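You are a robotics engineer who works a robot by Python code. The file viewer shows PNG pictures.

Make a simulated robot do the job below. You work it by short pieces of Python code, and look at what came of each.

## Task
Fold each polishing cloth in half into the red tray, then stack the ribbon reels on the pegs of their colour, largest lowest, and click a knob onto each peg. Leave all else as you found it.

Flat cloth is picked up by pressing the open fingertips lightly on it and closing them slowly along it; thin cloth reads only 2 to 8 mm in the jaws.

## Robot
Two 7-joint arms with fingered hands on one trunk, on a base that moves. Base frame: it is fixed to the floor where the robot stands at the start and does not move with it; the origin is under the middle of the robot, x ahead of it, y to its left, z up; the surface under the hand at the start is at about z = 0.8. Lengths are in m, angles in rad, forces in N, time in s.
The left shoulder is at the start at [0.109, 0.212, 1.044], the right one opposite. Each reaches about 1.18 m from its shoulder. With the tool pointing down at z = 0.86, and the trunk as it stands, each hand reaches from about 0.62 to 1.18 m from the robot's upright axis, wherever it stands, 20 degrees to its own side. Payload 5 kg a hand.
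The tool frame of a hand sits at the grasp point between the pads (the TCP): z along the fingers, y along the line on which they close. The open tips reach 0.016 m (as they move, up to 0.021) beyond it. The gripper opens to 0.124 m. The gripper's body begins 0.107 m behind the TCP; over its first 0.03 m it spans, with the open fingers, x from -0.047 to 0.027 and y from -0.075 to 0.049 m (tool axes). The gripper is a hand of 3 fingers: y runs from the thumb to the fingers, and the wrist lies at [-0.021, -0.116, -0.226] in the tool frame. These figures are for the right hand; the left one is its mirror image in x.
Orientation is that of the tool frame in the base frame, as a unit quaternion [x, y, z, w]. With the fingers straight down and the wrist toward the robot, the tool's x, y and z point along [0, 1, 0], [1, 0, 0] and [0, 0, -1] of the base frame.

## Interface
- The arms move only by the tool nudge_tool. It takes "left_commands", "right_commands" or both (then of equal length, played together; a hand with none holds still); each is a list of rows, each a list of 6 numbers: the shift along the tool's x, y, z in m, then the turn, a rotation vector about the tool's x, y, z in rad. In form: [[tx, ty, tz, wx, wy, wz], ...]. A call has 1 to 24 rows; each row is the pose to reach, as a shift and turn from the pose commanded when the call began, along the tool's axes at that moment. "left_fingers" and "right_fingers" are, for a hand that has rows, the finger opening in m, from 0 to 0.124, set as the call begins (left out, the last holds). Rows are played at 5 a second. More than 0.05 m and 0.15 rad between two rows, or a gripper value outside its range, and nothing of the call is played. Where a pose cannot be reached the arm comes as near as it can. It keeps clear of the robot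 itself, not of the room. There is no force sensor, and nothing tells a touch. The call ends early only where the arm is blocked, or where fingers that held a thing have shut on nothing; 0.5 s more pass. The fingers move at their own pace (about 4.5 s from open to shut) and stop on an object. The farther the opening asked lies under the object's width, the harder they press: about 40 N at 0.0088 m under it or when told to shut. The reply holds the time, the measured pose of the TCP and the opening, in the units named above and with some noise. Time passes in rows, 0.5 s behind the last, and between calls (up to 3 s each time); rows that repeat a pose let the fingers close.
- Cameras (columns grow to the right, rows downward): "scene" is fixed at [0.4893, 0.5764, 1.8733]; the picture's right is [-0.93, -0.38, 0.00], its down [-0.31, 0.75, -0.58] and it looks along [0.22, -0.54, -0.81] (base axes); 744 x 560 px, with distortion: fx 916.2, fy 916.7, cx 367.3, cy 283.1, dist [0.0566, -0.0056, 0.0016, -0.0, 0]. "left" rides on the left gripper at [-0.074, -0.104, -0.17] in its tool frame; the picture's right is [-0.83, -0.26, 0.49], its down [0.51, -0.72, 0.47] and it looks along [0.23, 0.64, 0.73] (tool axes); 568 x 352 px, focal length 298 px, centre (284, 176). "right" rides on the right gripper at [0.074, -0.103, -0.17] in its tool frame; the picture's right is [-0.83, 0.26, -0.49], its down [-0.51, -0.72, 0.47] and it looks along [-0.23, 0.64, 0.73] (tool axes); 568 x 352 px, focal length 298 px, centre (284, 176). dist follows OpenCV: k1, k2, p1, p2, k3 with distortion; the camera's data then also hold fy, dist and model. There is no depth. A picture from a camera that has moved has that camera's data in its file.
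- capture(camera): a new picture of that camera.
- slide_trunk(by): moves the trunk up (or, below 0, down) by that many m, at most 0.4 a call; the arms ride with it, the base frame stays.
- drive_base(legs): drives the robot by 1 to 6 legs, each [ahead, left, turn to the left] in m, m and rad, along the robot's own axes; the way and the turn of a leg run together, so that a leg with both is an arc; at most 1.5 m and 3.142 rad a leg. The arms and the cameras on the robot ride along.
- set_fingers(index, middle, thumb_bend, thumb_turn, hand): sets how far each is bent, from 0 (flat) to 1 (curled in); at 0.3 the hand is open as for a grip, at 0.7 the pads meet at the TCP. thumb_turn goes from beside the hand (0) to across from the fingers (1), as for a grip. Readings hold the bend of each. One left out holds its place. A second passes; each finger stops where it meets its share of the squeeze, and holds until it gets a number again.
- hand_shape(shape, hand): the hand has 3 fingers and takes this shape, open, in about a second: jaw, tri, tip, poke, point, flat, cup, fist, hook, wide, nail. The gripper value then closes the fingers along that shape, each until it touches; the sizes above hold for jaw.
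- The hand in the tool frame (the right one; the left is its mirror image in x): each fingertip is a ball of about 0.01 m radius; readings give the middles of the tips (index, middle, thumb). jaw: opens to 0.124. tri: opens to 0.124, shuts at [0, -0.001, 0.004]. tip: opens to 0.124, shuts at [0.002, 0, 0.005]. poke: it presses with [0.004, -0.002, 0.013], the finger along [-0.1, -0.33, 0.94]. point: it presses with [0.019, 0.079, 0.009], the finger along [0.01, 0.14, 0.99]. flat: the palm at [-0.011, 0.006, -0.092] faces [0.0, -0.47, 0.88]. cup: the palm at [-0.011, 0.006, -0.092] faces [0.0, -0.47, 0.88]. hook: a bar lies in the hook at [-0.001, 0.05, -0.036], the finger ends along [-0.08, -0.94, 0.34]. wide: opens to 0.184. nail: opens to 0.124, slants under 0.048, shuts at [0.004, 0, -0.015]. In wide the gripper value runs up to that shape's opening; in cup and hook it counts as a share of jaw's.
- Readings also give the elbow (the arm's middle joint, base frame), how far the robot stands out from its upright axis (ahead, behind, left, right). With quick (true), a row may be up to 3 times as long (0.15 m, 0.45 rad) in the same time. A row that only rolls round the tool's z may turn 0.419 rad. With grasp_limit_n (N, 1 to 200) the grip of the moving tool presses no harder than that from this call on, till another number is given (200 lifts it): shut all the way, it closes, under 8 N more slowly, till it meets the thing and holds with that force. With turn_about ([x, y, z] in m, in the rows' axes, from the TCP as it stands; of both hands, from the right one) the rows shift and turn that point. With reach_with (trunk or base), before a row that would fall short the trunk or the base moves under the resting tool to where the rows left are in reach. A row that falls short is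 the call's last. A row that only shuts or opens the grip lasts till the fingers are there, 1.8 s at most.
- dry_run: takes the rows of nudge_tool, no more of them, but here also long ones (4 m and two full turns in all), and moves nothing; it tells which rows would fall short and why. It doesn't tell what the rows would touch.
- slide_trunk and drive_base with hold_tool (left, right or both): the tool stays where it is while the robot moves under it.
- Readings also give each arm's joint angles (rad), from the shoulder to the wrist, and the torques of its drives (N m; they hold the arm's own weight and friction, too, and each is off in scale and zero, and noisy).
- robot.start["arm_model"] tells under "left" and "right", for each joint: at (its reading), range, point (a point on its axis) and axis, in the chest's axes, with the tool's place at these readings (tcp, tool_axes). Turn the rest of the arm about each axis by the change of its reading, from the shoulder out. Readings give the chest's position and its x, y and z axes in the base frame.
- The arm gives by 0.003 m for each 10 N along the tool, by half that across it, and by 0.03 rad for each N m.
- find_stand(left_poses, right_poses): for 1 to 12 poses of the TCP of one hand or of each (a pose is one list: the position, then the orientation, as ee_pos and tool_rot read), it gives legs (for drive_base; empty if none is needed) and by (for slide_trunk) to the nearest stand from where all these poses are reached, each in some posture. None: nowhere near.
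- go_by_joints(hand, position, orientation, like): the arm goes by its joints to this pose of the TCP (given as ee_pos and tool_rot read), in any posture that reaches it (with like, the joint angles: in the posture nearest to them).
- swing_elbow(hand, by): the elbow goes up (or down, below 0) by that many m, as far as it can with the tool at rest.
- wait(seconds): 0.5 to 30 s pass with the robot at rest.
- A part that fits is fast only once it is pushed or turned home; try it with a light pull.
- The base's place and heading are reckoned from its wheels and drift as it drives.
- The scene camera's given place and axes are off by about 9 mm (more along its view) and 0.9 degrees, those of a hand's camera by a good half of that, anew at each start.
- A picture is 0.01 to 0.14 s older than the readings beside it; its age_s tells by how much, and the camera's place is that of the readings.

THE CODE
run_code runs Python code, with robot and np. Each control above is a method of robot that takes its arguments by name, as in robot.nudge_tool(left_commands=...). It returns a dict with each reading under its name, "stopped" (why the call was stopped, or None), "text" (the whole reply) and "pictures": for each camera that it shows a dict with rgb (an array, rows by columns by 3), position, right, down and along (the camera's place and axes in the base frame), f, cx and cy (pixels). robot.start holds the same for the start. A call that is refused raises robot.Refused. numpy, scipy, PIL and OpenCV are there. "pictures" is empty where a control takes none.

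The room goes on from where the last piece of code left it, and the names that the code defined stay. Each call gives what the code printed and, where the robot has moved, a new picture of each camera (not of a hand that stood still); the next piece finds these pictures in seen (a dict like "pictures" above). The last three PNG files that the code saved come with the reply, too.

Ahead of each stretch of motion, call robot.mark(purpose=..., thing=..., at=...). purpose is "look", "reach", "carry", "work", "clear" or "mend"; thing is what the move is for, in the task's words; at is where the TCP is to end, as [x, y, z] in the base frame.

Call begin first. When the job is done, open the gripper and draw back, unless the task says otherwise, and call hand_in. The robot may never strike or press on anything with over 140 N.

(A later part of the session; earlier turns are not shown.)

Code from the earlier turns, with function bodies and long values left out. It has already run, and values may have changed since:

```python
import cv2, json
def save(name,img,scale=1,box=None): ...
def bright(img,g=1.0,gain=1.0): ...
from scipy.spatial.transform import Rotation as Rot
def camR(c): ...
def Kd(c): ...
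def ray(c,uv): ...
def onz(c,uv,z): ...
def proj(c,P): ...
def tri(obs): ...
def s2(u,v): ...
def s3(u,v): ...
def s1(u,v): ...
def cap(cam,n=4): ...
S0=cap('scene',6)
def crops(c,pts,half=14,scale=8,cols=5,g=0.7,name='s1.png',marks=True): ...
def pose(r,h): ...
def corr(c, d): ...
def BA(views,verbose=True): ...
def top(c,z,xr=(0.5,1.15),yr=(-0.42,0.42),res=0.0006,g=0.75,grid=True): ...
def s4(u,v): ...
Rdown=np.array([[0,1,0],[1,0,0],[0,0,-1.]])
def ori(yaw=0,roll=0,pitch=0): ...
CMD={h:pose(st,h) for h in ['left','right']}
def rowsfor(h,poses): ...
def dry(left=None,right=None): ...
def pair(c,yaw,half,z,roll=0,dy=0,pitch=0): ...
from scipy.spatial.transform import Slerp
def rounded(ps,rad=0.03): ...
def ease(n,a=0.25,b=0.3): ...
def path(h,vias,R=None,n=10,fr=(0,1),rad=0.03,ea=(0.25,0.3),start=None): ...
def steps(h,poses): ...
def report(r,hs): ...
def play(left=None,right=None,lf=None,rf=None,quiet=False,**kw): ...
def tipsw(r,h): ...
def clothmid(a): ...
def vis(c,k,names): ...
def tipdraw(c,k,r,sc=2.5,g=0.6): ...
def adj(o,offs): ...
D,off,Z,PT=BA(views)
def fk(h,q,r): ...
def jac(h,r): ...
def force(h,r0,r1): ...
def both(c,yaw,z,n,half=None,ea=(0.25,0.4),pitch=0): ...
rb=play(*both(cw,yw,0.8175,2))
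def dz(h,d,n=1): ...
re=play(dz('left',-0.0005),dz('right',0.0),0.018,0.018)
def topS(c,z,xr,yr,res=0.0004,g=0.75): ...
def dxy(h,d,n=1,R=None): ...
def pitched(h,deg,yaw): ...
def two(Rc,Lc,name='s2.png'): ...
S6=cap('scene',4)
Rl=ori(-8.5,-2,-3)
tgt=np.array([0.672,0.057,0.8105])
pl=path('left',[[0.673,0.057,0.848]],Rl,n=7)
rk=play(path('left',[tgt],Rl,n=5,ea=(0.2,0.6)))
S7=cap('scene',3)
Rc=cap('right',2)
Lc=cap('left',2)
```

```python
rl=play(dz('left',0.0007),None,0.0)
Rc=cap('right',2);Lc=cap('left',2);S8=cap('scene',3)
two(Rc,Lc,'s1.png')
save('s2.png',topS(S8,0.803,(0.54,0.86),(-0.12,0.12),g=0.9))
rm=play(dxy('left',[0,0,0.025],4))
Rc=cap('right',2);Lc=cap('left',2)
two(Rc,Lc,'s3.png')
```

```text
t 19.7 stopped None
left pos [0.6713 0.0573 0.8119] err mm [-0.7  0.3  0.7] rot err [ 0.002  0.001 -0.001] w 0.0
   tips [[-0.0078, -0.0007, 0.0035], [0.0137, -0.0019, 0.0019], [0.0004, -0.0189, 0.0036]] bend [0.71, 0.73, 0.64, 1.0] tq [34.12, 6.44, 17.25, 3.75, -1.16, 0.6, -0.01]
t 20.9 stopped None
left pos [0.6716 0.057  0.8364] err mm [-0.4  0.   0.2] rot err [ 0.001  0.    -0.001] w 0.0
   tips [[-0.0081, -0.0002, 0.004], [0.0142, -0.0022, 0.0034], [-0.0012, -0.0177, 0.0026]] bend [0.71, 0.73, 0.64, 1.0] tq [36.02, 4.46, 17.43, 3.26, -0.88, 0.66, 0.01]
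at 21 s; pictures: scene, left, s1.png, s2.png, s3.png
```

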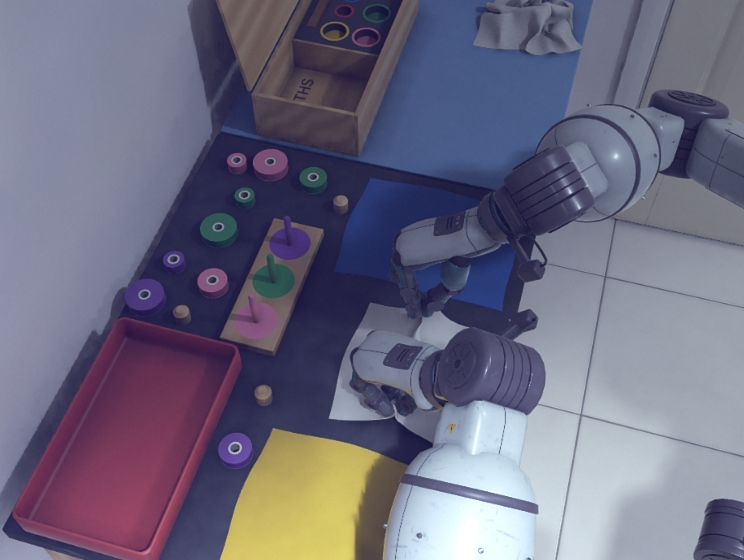

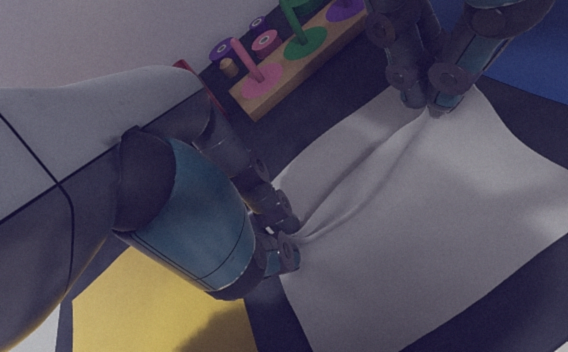

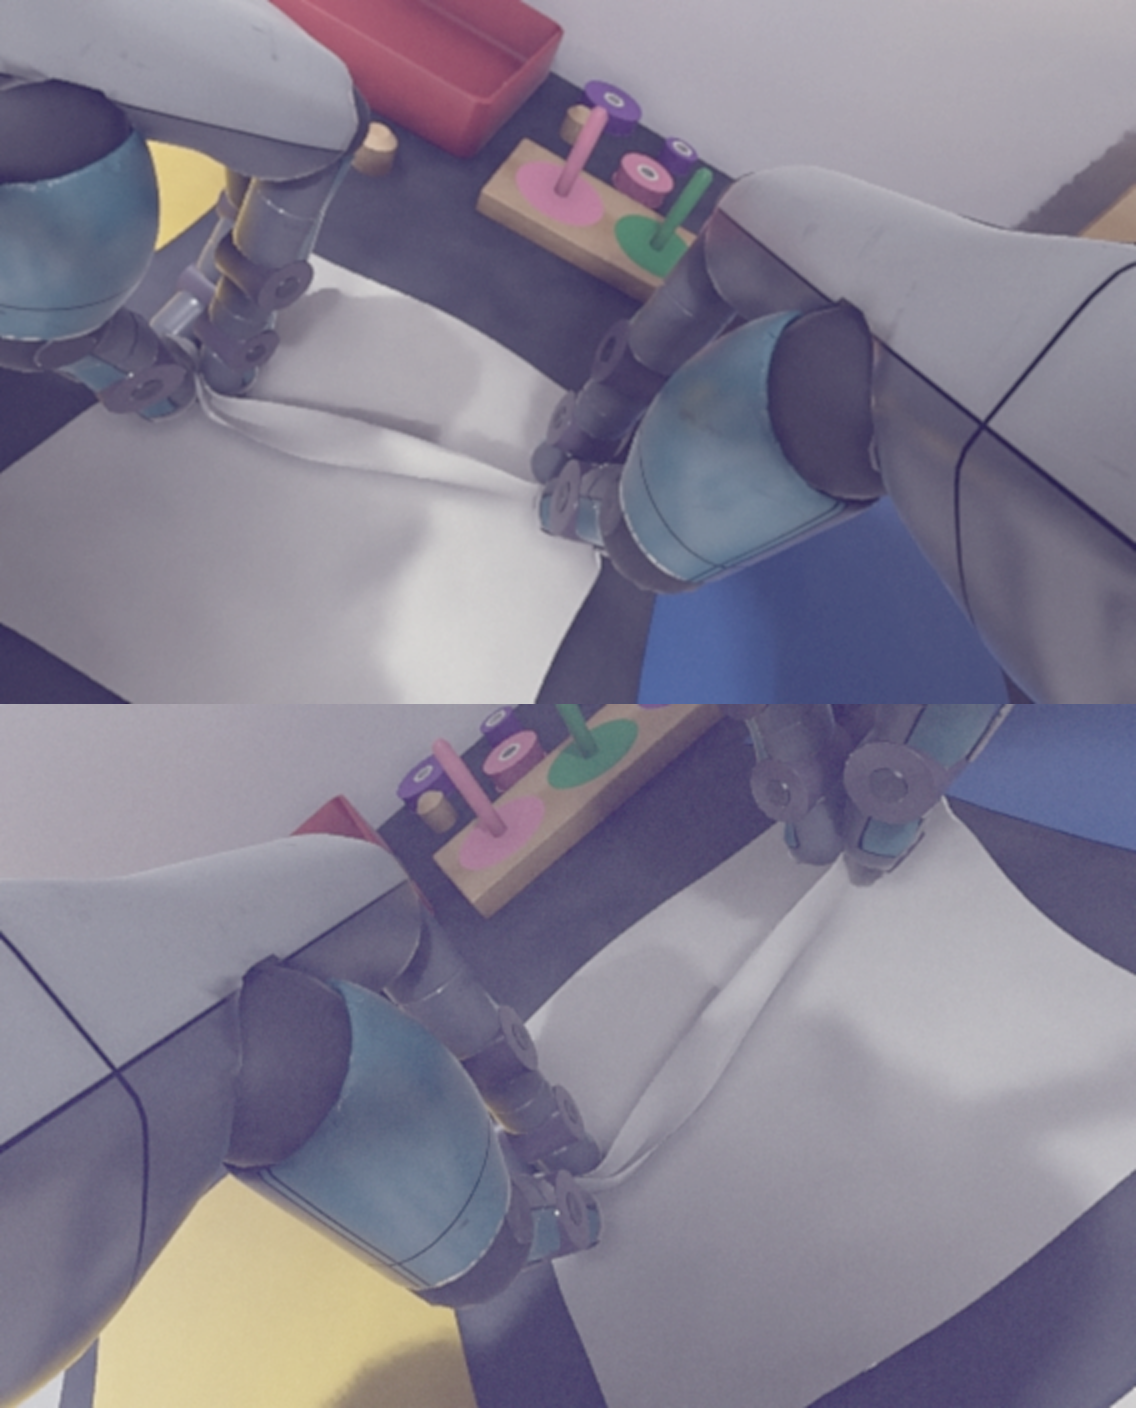

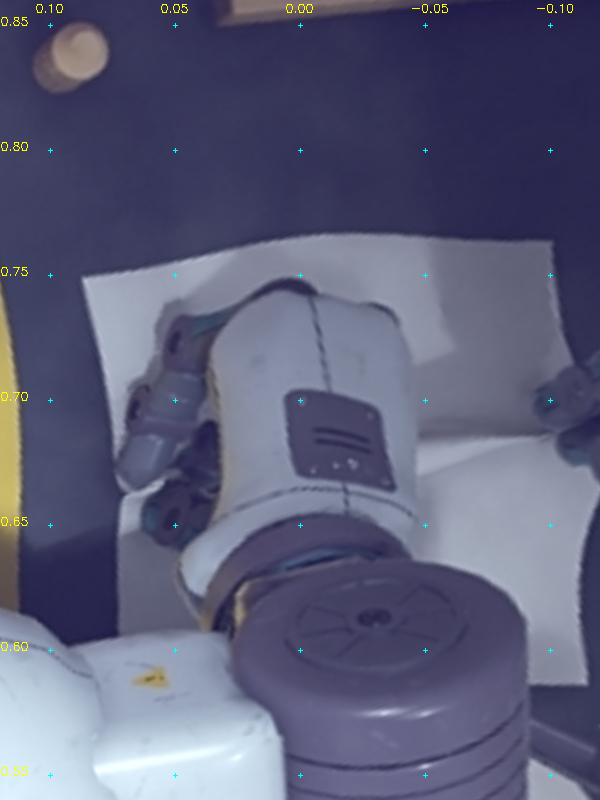

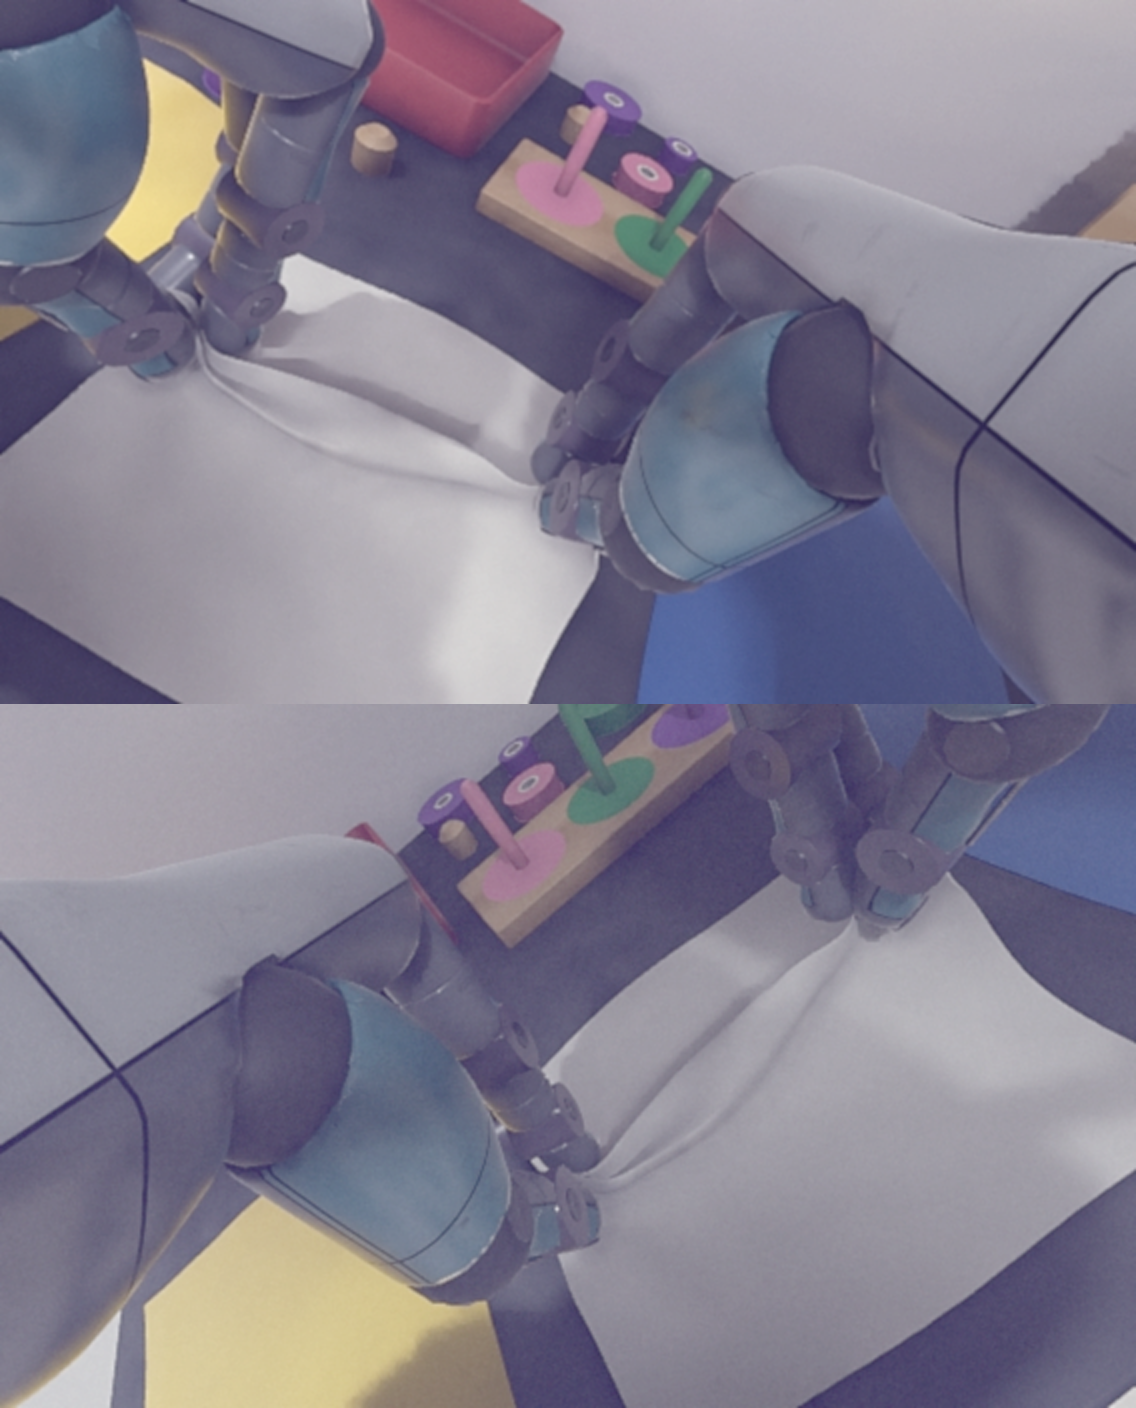

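```python
robot.mark(purpose='work',thing='white polishing cloth',at=[0.69,-0.07,0.95])
pL0,pR0=CMD['left'][0].copy(),CMD['right'][0].copy()
rn=play(path('left',[pL0+[0.003,0,0.06],[0.682,0.0575,0.943]],None,n=8),path('right',[pR0+[0,0,0.055],[0.688,-0.0841,0.950]],None,n=8))
Rc=cap('right',2);Lc=cap('left',2);S9=cap('scene',3)
two(Rc,Lc,'s1.png')
save('s2.png',bright(S9['rgb'],0.75),4,(290,240,540,460))
```

```text
t 22.8 stopped None
left pos [0.6823 0.0574 0.9427] err mm [ 0.3 -0.1 -0.3] rot err [0.002 0.001 0.   ] w 0.0
   tips [[-0.0082, 0.0004, 0.0042], [0.0142, -0.0022, 0.0034], [-0.0012, -0.0177, 0.0026]] bend [0.71, 0.73, 0.64, 1.0] tq [37.99, 3.38, 17.26, 1.16, -1.05, 0.6, 0.01]
right pos [ 0.6876 -0.0837  0.9498] err mm [-0.4  0.4 -0.2] rot err [-0.001  0.005 -0.001] w 0.0
   tips [[0.0096, 0.0032, 0.0054], [-0.016, 0.0, 0.0033], [0.0008, -0.0096, 0.0027]] bend [0.7, 0.72, 0.7, 1.0] tq [34.27, 7.68, 14.88, 2.26, -0.82, -1.12, 0.32]
at 23 s; pictures: scene, right, left, s1.png, s2.png
```

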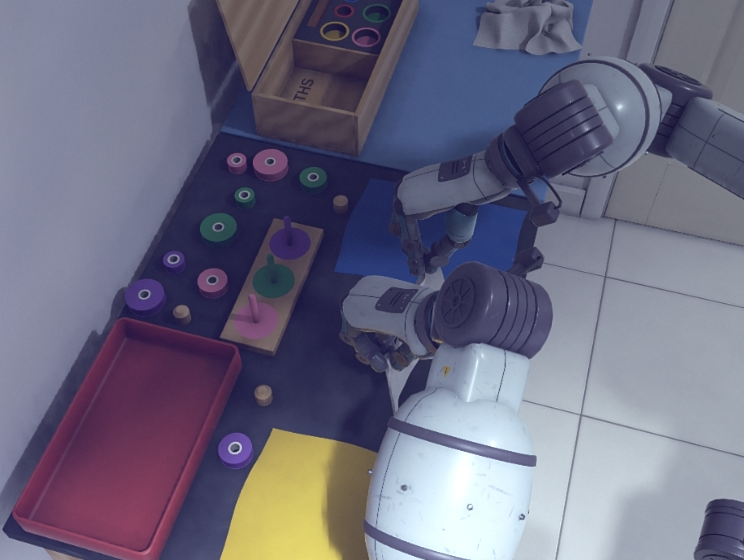

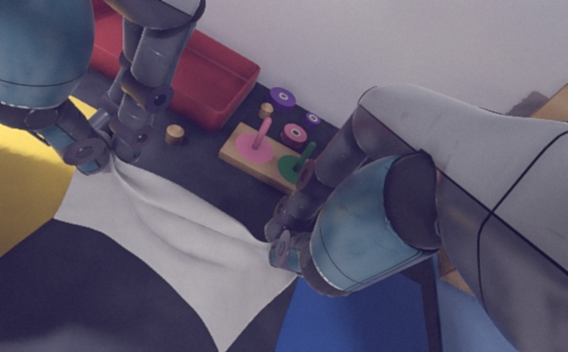

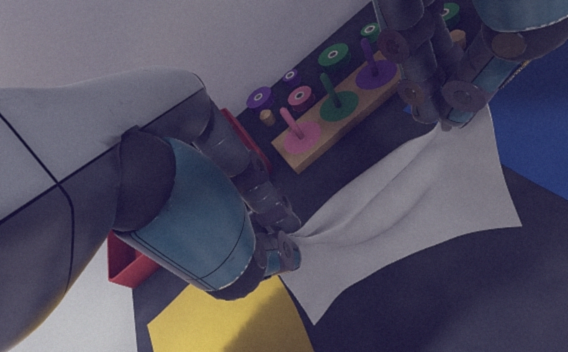

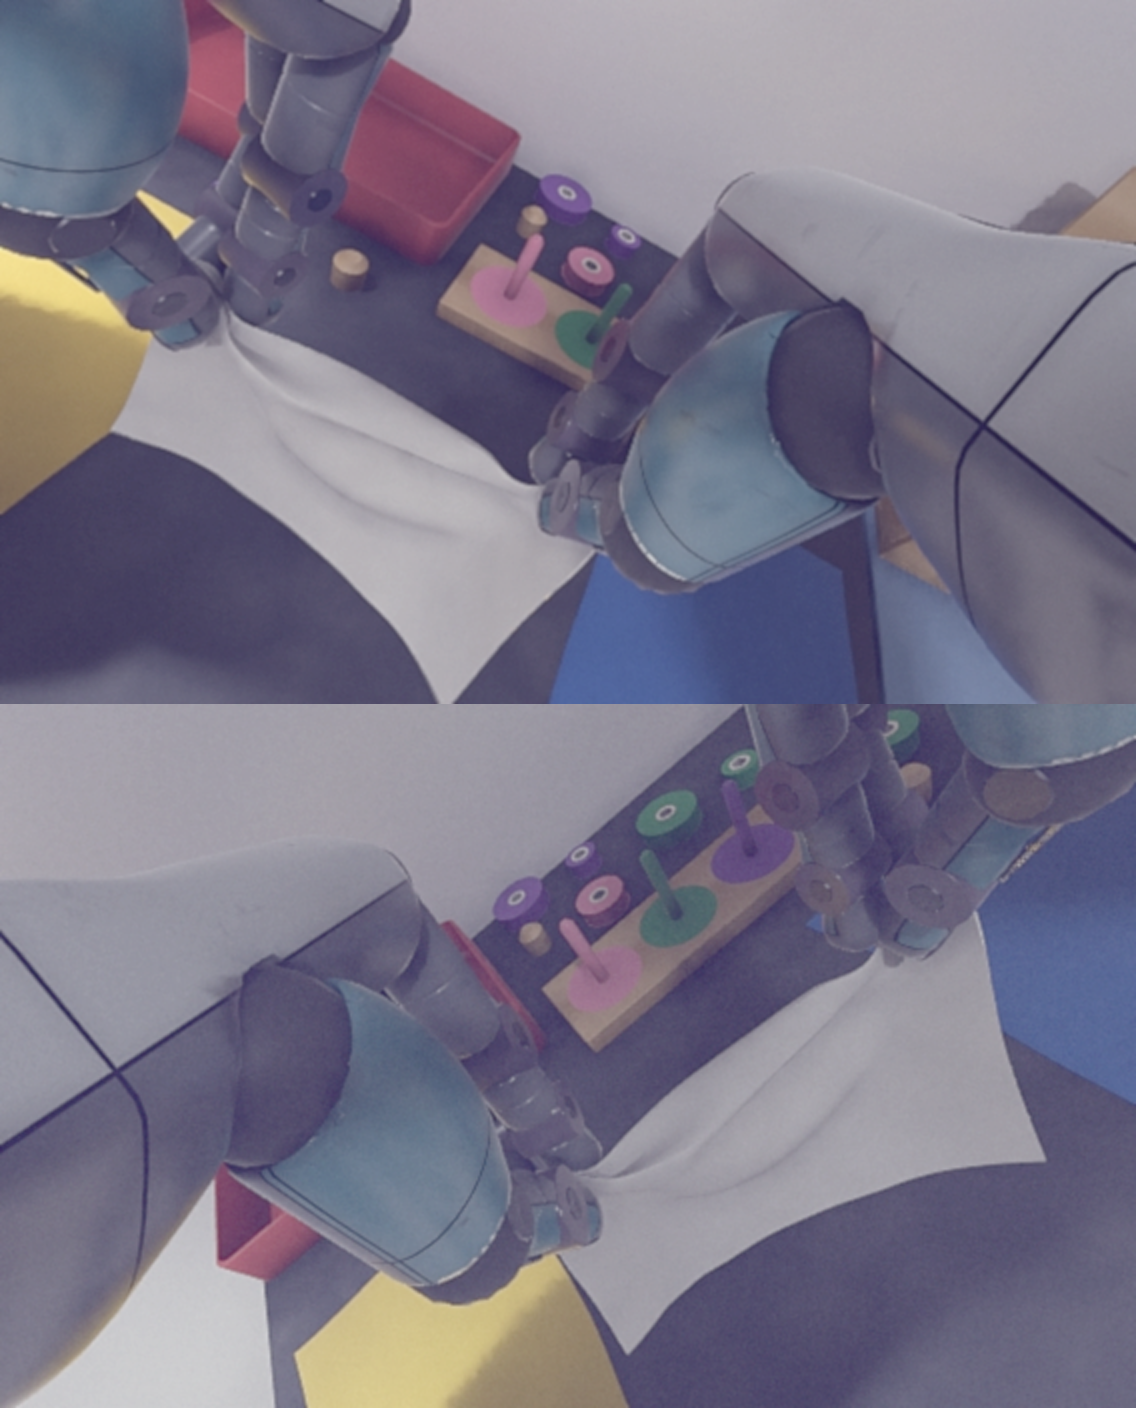

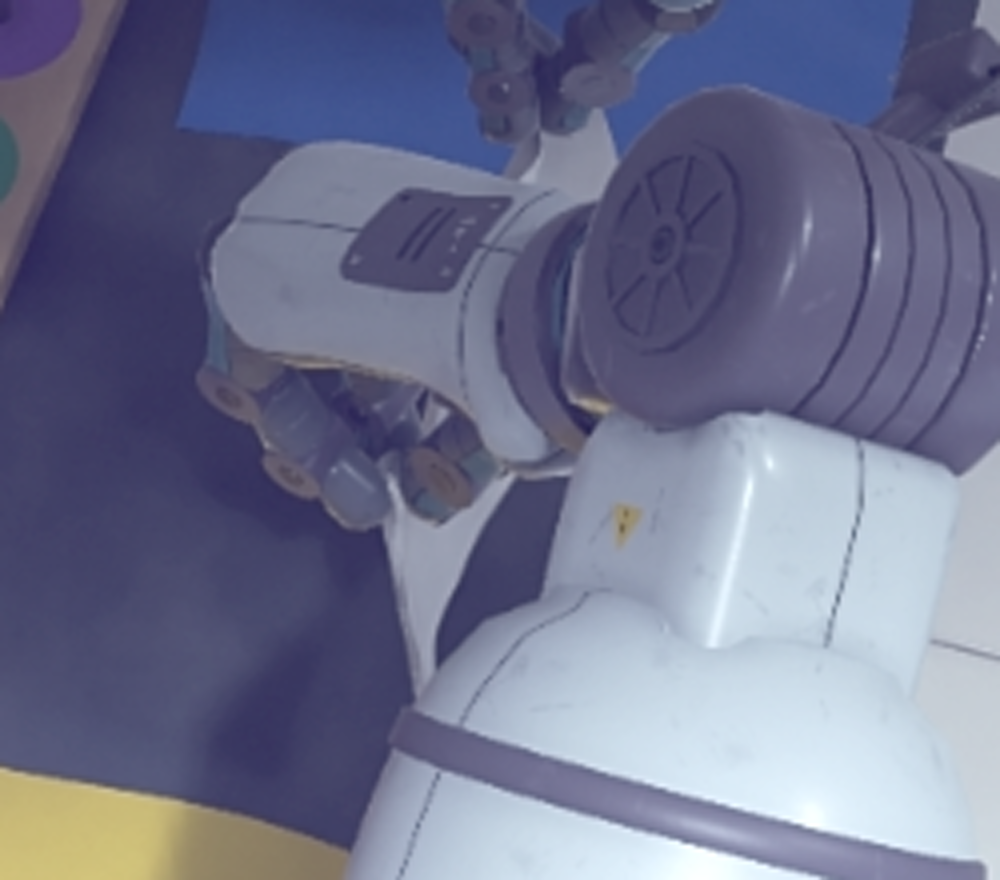

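```python
RC=corr(Rc,D['right']);LC=corr(Lc,D['left'])
print(tri([(RC,(55.5,216)),(LC,(314,325))]));print(tri([(RC,(223,357)),(LC,(523,228.5))]))
SC=corr(S0,D['scene'])
for n,uv in [('rim fr',s4(483,72)),('rim nr',s4(950,184)),('rim nl',s4(590,1020)),('rim fl',s4(52,858))]:
    print(n,onz(SC,uv,0.846))
save('s1.png',np.hstack([top(SC,0.846,(0.82,1.10),(0.02,0.40),0.0004)]))
save('s2.png',np.hstack([top(RC,0.846,(0.82,1.10),(0.02,0.40),0.0004)]))
```

```text
(array([0.6528, 0.0881, 0.8482]), [np.float64(0.001387439166219973), np.float64(0.0013874391662198895)])
(array([ 0.6325, -0.0955,  0.831 ]), [np.float64(0.0011652156613759623), np.float64(0.0011652156613761874)])
rim fr [1.05   0.0777 0.846 ]
rim nr [0.8863 0.0589 0.846 ]
rim nl [0.8552 0.3423 0.846 ]
rim fl [1.0227 0.3578 0.846 ]
at 23 s; pictures: s1.png, s2.png
```

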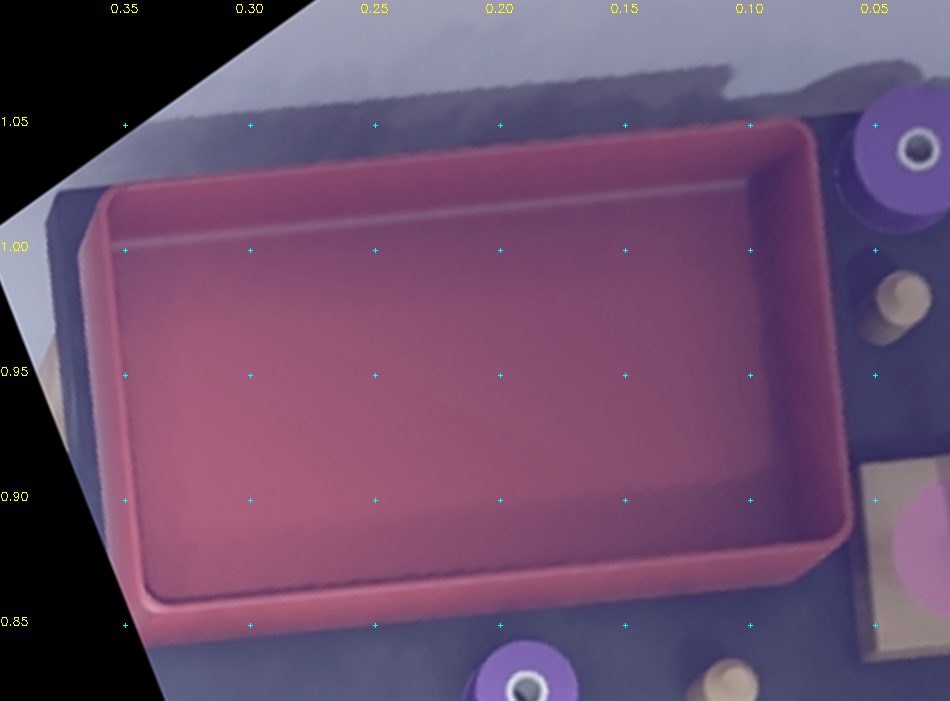

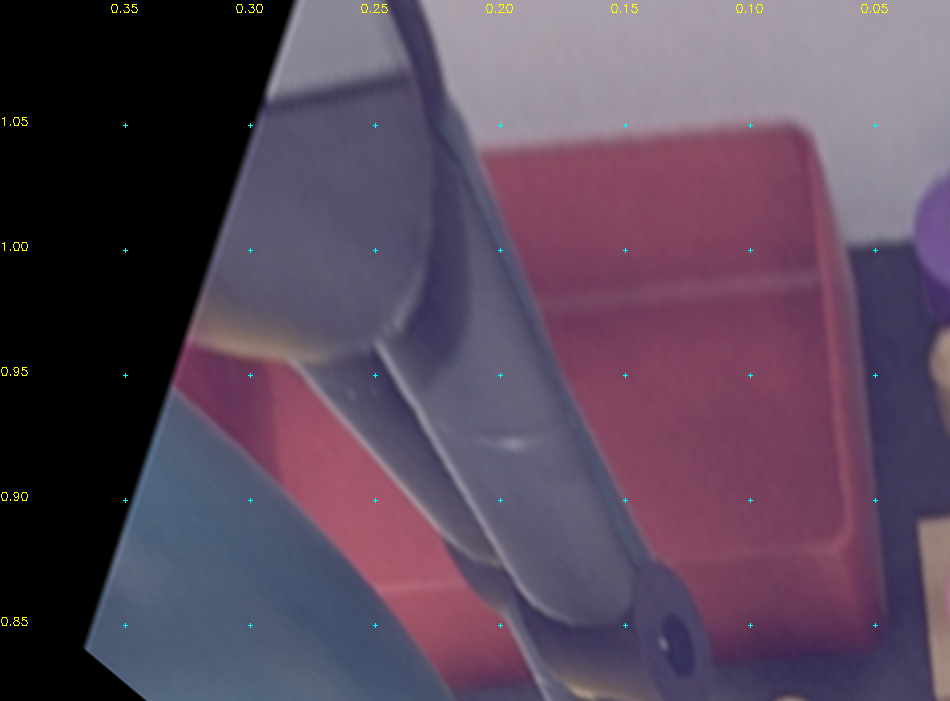

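```python
TC=np.array([0.954,0.21]);TY=np.radians(5.6)
def T(u,v,z): return np.array([TC[0]+u*np.cos(TY)-v*np.sin(TY),TC[1]+u*np.sin(TY)+v*np.cos(TY),z])
def toT(p): 
    d=np.array(p[:2])-TC; return np.array([d[0]*np.cos(TY)+d[1]*np.sin(TY),-d[0]*np.sin(TY)+d[1]*np.cos(TY)])
def rigid(cpath,offs,Rs):
    out={}
    n=len(cpath)
    for h in ['left','right']:
        o0,o1=offs[h]; sl=Slerp([0,1],Rot.from_matrix([CMD[h][1],Rs[h]]))
        out[h]=[(c[0]+o0+(o1-o0)*min(1,2*(i+1)/n),sl(min(1,2*(i+1)/n)).as_matrix()) for i,c in enumerate(cpath)]
    return out['left'],out['right']
c0=(CMD['left'][0]+CMD['right'][0])/2
v0=0.012
cp=path('left',[T(-0.22,v0-0.02,0.955),T(-0.10,v0,0.942),T(-0.05,v0,0.922),T(0,v0,0.879),T(0.036,v0,0.836)],None,n=24,rad=0.07,ea=(0.2,0.45),start=(c0,Rdown))
oL1=T(0.0,0.0708,0)-T(0,0,0)+[0,0,-0.002]; oR1=T(0.0,-0.0708,0)-T(0,0,0)+[0,0,0.002]
Rz=lambda d: Rot.from_euler('z',d,degrees=True).as_matrix()
pl,pr=rigid(cp,{'left':(CMD['left'][0]-c0,oL1),'right':(CMD['right'][0]-c0,oR1)},{'left':Rz(1.5)@CMD['left'][1],'right':Rz(2.5)@CMD['right'][1]})
print(steps('left',pl),steps('right',pr),dry(pl,pr))
if 'every row' in dry(pl,pr):
    robot.mark(purpose='carry',thing='white polishing cloth',at=[float(x) for x in pr[-1][0]])
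    ro=play(pl,pr)
    Rc=cap('right',2);Lc=cap('left',2);S9=cap('scene',3)
    two(Rc,Lc,'s1.png')
    save('s2.png',bright(S9['rgb'],0.75),4,(0,300,300,560))
```

```text
(np.float64(0.02916240148436063), 0.0021816615649932415) (np.float64(0.02950674804662744), 0.003636102608321664) every row is in reach
left fingertips at the last pose, as now bent (base frame): [[0.982, 0.287, 0.83], [0.982, 0.31, 0.83], [0.964, 0.297, 0.83]]
right fingertips at the last pose, as now bent (base frame): [[0.997, 0.165, 0.833], [0.999, 0.14, 0.831], [0.986, 0.154, 0.833]]
t 29.0 stopped None
left pos [0.9818 0.2961 0.8329] err mm [ 0.1  0.2 -1.1] rot err [ 0.005 -0.003 -0.003] w 0.0
   tips [[-0.0082, 0.0004, 0.0042], [0.0142, -0.0022, 0.0034], [-0.0009, -0.017, 0.0022]] bend [0.71, 0.72, 0.65, 1.0] tq [47.86, 7.6, 18.3, 7.67, -0.26, 1.29, -0.02]
right pos [0.996  0.1548 0.8367] err mm [ 0.4 -0.2 -1.3] rot err [ 0.001 -0.    -0.005] w 0.0
   tips [[0.0096, 0.0032, 0.0054], [-0.016, 0.0, 0.0033], [0.0008, -0.0096, 0.0027]] bend [0.7, 0.72, 0.7, 1.0] tq [52.28, -0.06, 15.94, 11.06, -0.59, -1.51, 0.35]
at 29 s; pictures: scene, right, left, s1.png, s2.png
```

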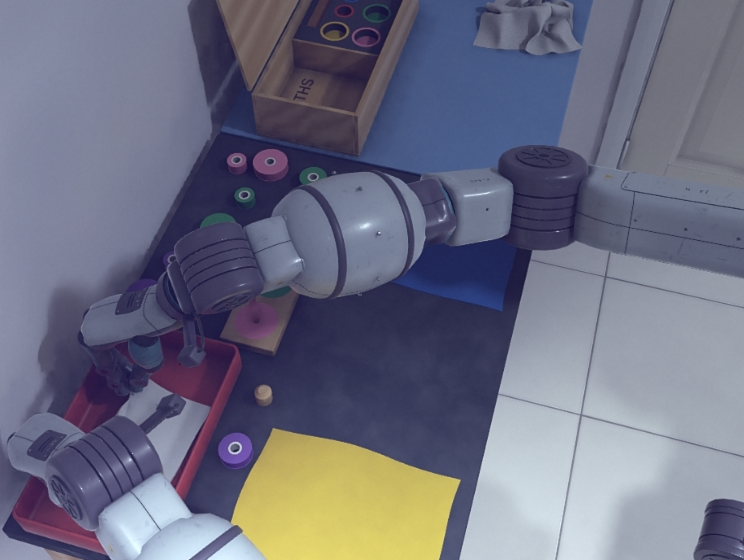

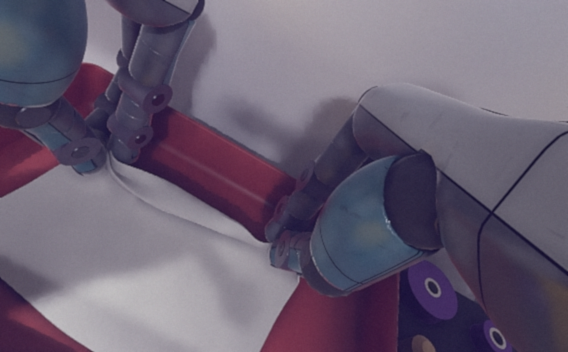

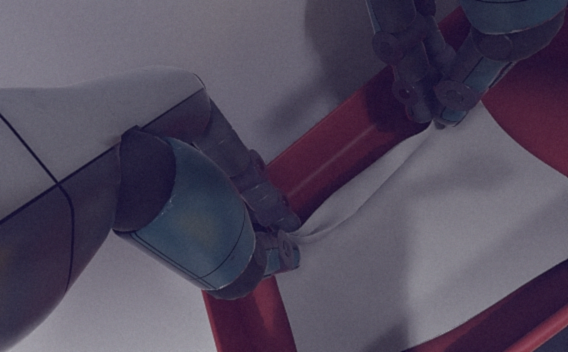

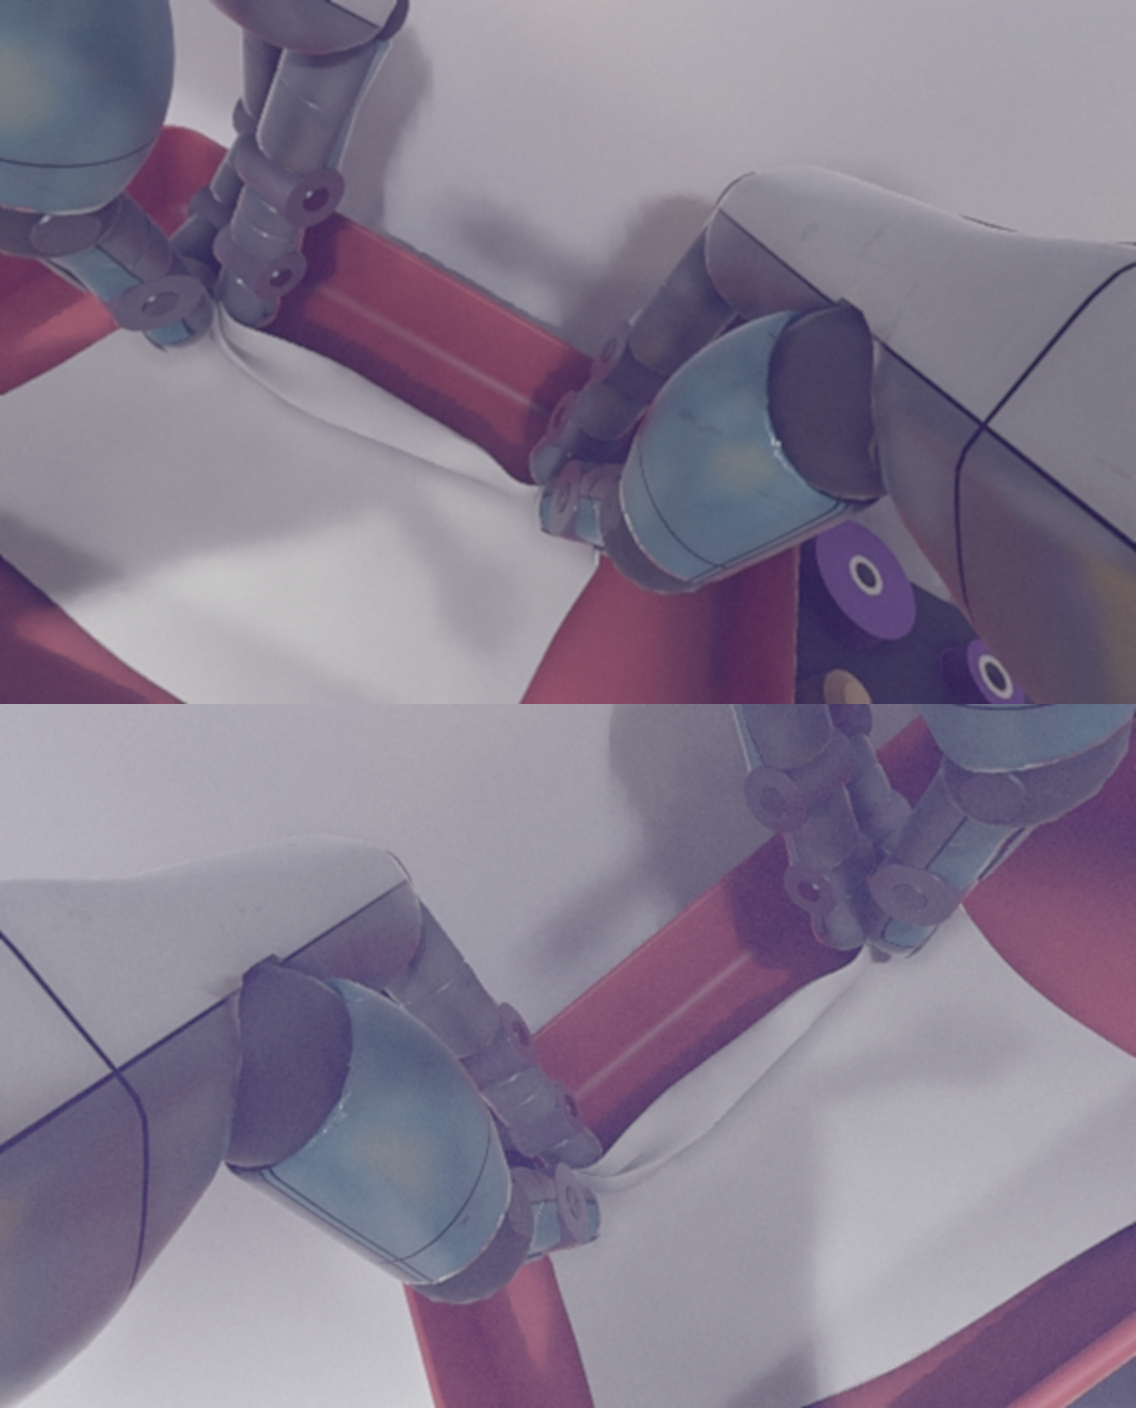

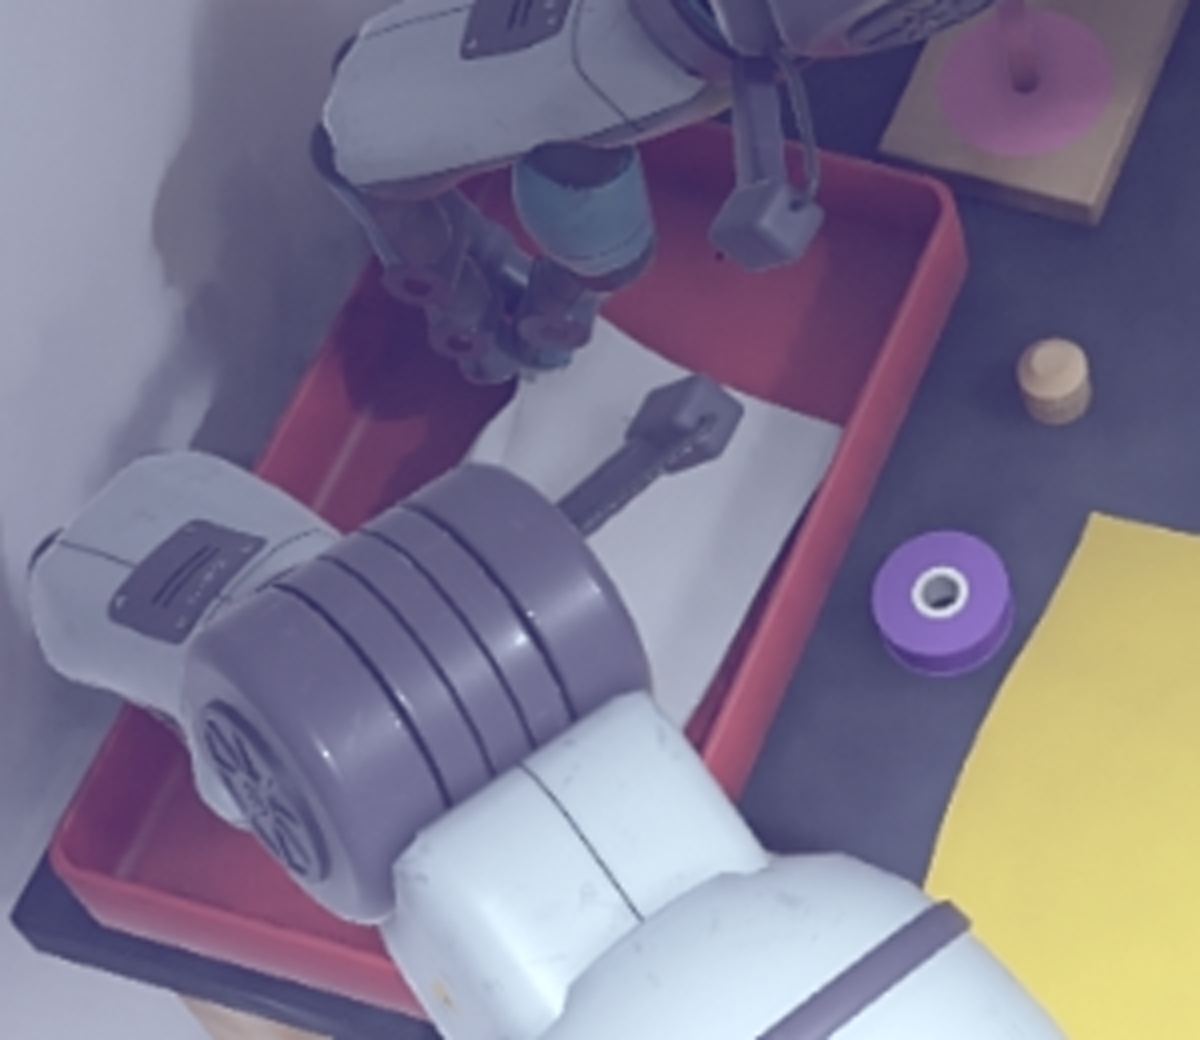

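```python
RC=corr(Rc,D['right']);LC=corr(Lc,D['left']);SC=corr(S9,D['scene'])
def totool(r,h,P):
    p,R=pose(r,h); return R.T@(P-p)
for n,o,h in [('R idx DIP',[(LC,(405.5,93)),(SC,s4(460,345))],'right'),('R idx PIP',[(LC,(385,46.5)),(SC,s4(415,287))],'right'),('R thumb IP',[(LC,(454,97)),(SC,s4(552,330))],'right'),
   ('L idx DIP',[(RC,(141,138)),(LC,(285,200.5))],'left'),('L idx PIP',[(RC,(158,98.5)),(LC,(258,161))],'left'),('L thumb IP',[(RC,(80,150)),(LC,(286,246))],'left')]:
    P,e=tri(o); print(n,totool(ro,h,P),toT(P),P[2],np.round(e,4))
# same hubs at 0.018 opening (earlier pictures)
c=re['pictures']
if 'right' in c:
  RC2=corr(c['right'],D['right']);LC2=corr(c['left'],D['left'])
  for n,o in [('DIP',[(RC2,(166,114)),(LC2,(280,191))]),('PIP',[(RC2,(178,74.5)),(LC2,(254,144))])]:
    P,e=tri(o); print(n,totool(re,'left',P),np.round(e,4))
print(onz(SC,s4(841,428),0.81),toT(onz(SC,s4(841,428),0.81)))
```

```text
R idx DIP [ 0.022   0.0059 -0.0188] [ 0.0388 -0.0394] 0.8587162005870504 [0.0003 0.0003]
R idx PIP [ 0.0258  0.0156 -0.0507] [ 0.0457 -0.0393] 0.89150364957895 [0.0001 0.0001]
R thumb IP [ 0.0107 -0.0192 -0.0201] [ 0.0148 -0.0528] 0.8562682314531285 [0.0003 0.0003]
L idx DIP [-0.0201  0.0108 -0.0149] [0.0414 0.0616] 0.8489463636714638 [0.0001 0.0001]
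L idx PIP [-0.0247  0.0193 -0.0492] [0.0471 0.0566] 0.8837821144510439 [0.0013 0.0013]
L thumb IP [-0.0157 -0.0256 -0.0257] [0.0065 0.0743] 0.8575887303528713 [0.0003 0.0003]
[0.891  0.1364 0.81  ] [-0.0699 -0.0671]
at 29 s; pictures: none, as the robot has not moved
```

```python
fw=T(1,0,0)-T(0,0,0)
play(dxy('left',fw*0.002+[0,0,-0.008],2),dxy('right',fw*0.003+[0,0,-0.011],2),quiet=True)
robot.mark(purpose='clear',thing='white polishing cloth',at=[float(x) for x in CMD['right'][0]+[-0.05,0,0.09]])
rp=play(dz('left',0),dz('right',0),0.024,0.024)
Rc=cap('right',2);Lc=cap('left',2)
two(Rc,Lc,'s1.png')
pL0,pR0=CMD['left'][0].copy(),CMD['right'][0].copy()
rq=play(path('left',[pL0+[0,0,0.06],pL0-fw*0.06+[0,0,0.085]],None,n=7),path('right',[pR0+[0,0,0.06],pR0-fw*0.06+[0,0,0.085]],None,n=7))
Rc=cap('right',2);Lc=cap('left',2);S9=cap('scene',3)
two(Rc,Lc,'s2.png')
save('s3.png',bright(S9['rgb'],0.75),4,(0,300,300,560))
```

```text
t 31.3 stopped None
left pos [0.9843 0.296  0.8257] err mm [ 0.6 -0.1 -0.3] rot err [ 0.005 -0.003 -0.003] w 0.0254
   tips [[-0.008, 0.0216, 0.0054], [0.0144, 0.0225, 0.0049], [0.0002, -0.0228, 0.0033]] bend [0.62, 0.61, 0.61, 1.0] tq [48.34, 6.61, 18.64, 6.71, -0.07, 1.15, -0.04]
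right pos [0.9985 0.1552 0.8262] err mm [-0.1 -0.1 -0.8] rot err [ 0.001 -0.    -0.005] w 0.0234
   tips [[0.008, 0.0209, 0.0053], [-0.0153, 0.0218, 0.0045], [-0.0003, -0.0226, 0.0033]] bend [0.62, 0.62, 0.63, 1.0] tq [52.7, -1.45, 16.0, 10.64, -0.46, -1.4, 0.32]
t 33.2 stopped None
left pos [0.9236 0.2903 0.9107] err mm [-0.4  0.  -0.3] rot err [ 0.001 -0.001  0.001] w 0.0248
   tips [[-0.008, 0.0216, 0.0054], [0.0152, 0.0218, 0.005], [0.0002, -0.0228, 0.0033]] bend [0.62, 0.62, 0.61, 1.0] tq [45.32, 6.99, 19.17, 5.69, -0.28, 1.11, -0.04]
right pos [0.9391 0.15   0.9108] err mm [ 0.3  0.6 -1.2] rot err [-0.002  0.002  0.002] w 0.0234
   tips [[0.008, 0.0209, 0.0053], [-0.0153, 0.0218, 0.0045], [-0.0003, -0.0226, 0.0033]] bend [0.62, 0.62, 0.63, 1.0] tq [51.15, 0.6, 18.15, 8.27, -0.63, -1.26, 0.33]
at 33 s; pictures: scene, right, left, s1.png, s2.png, s3.png
```

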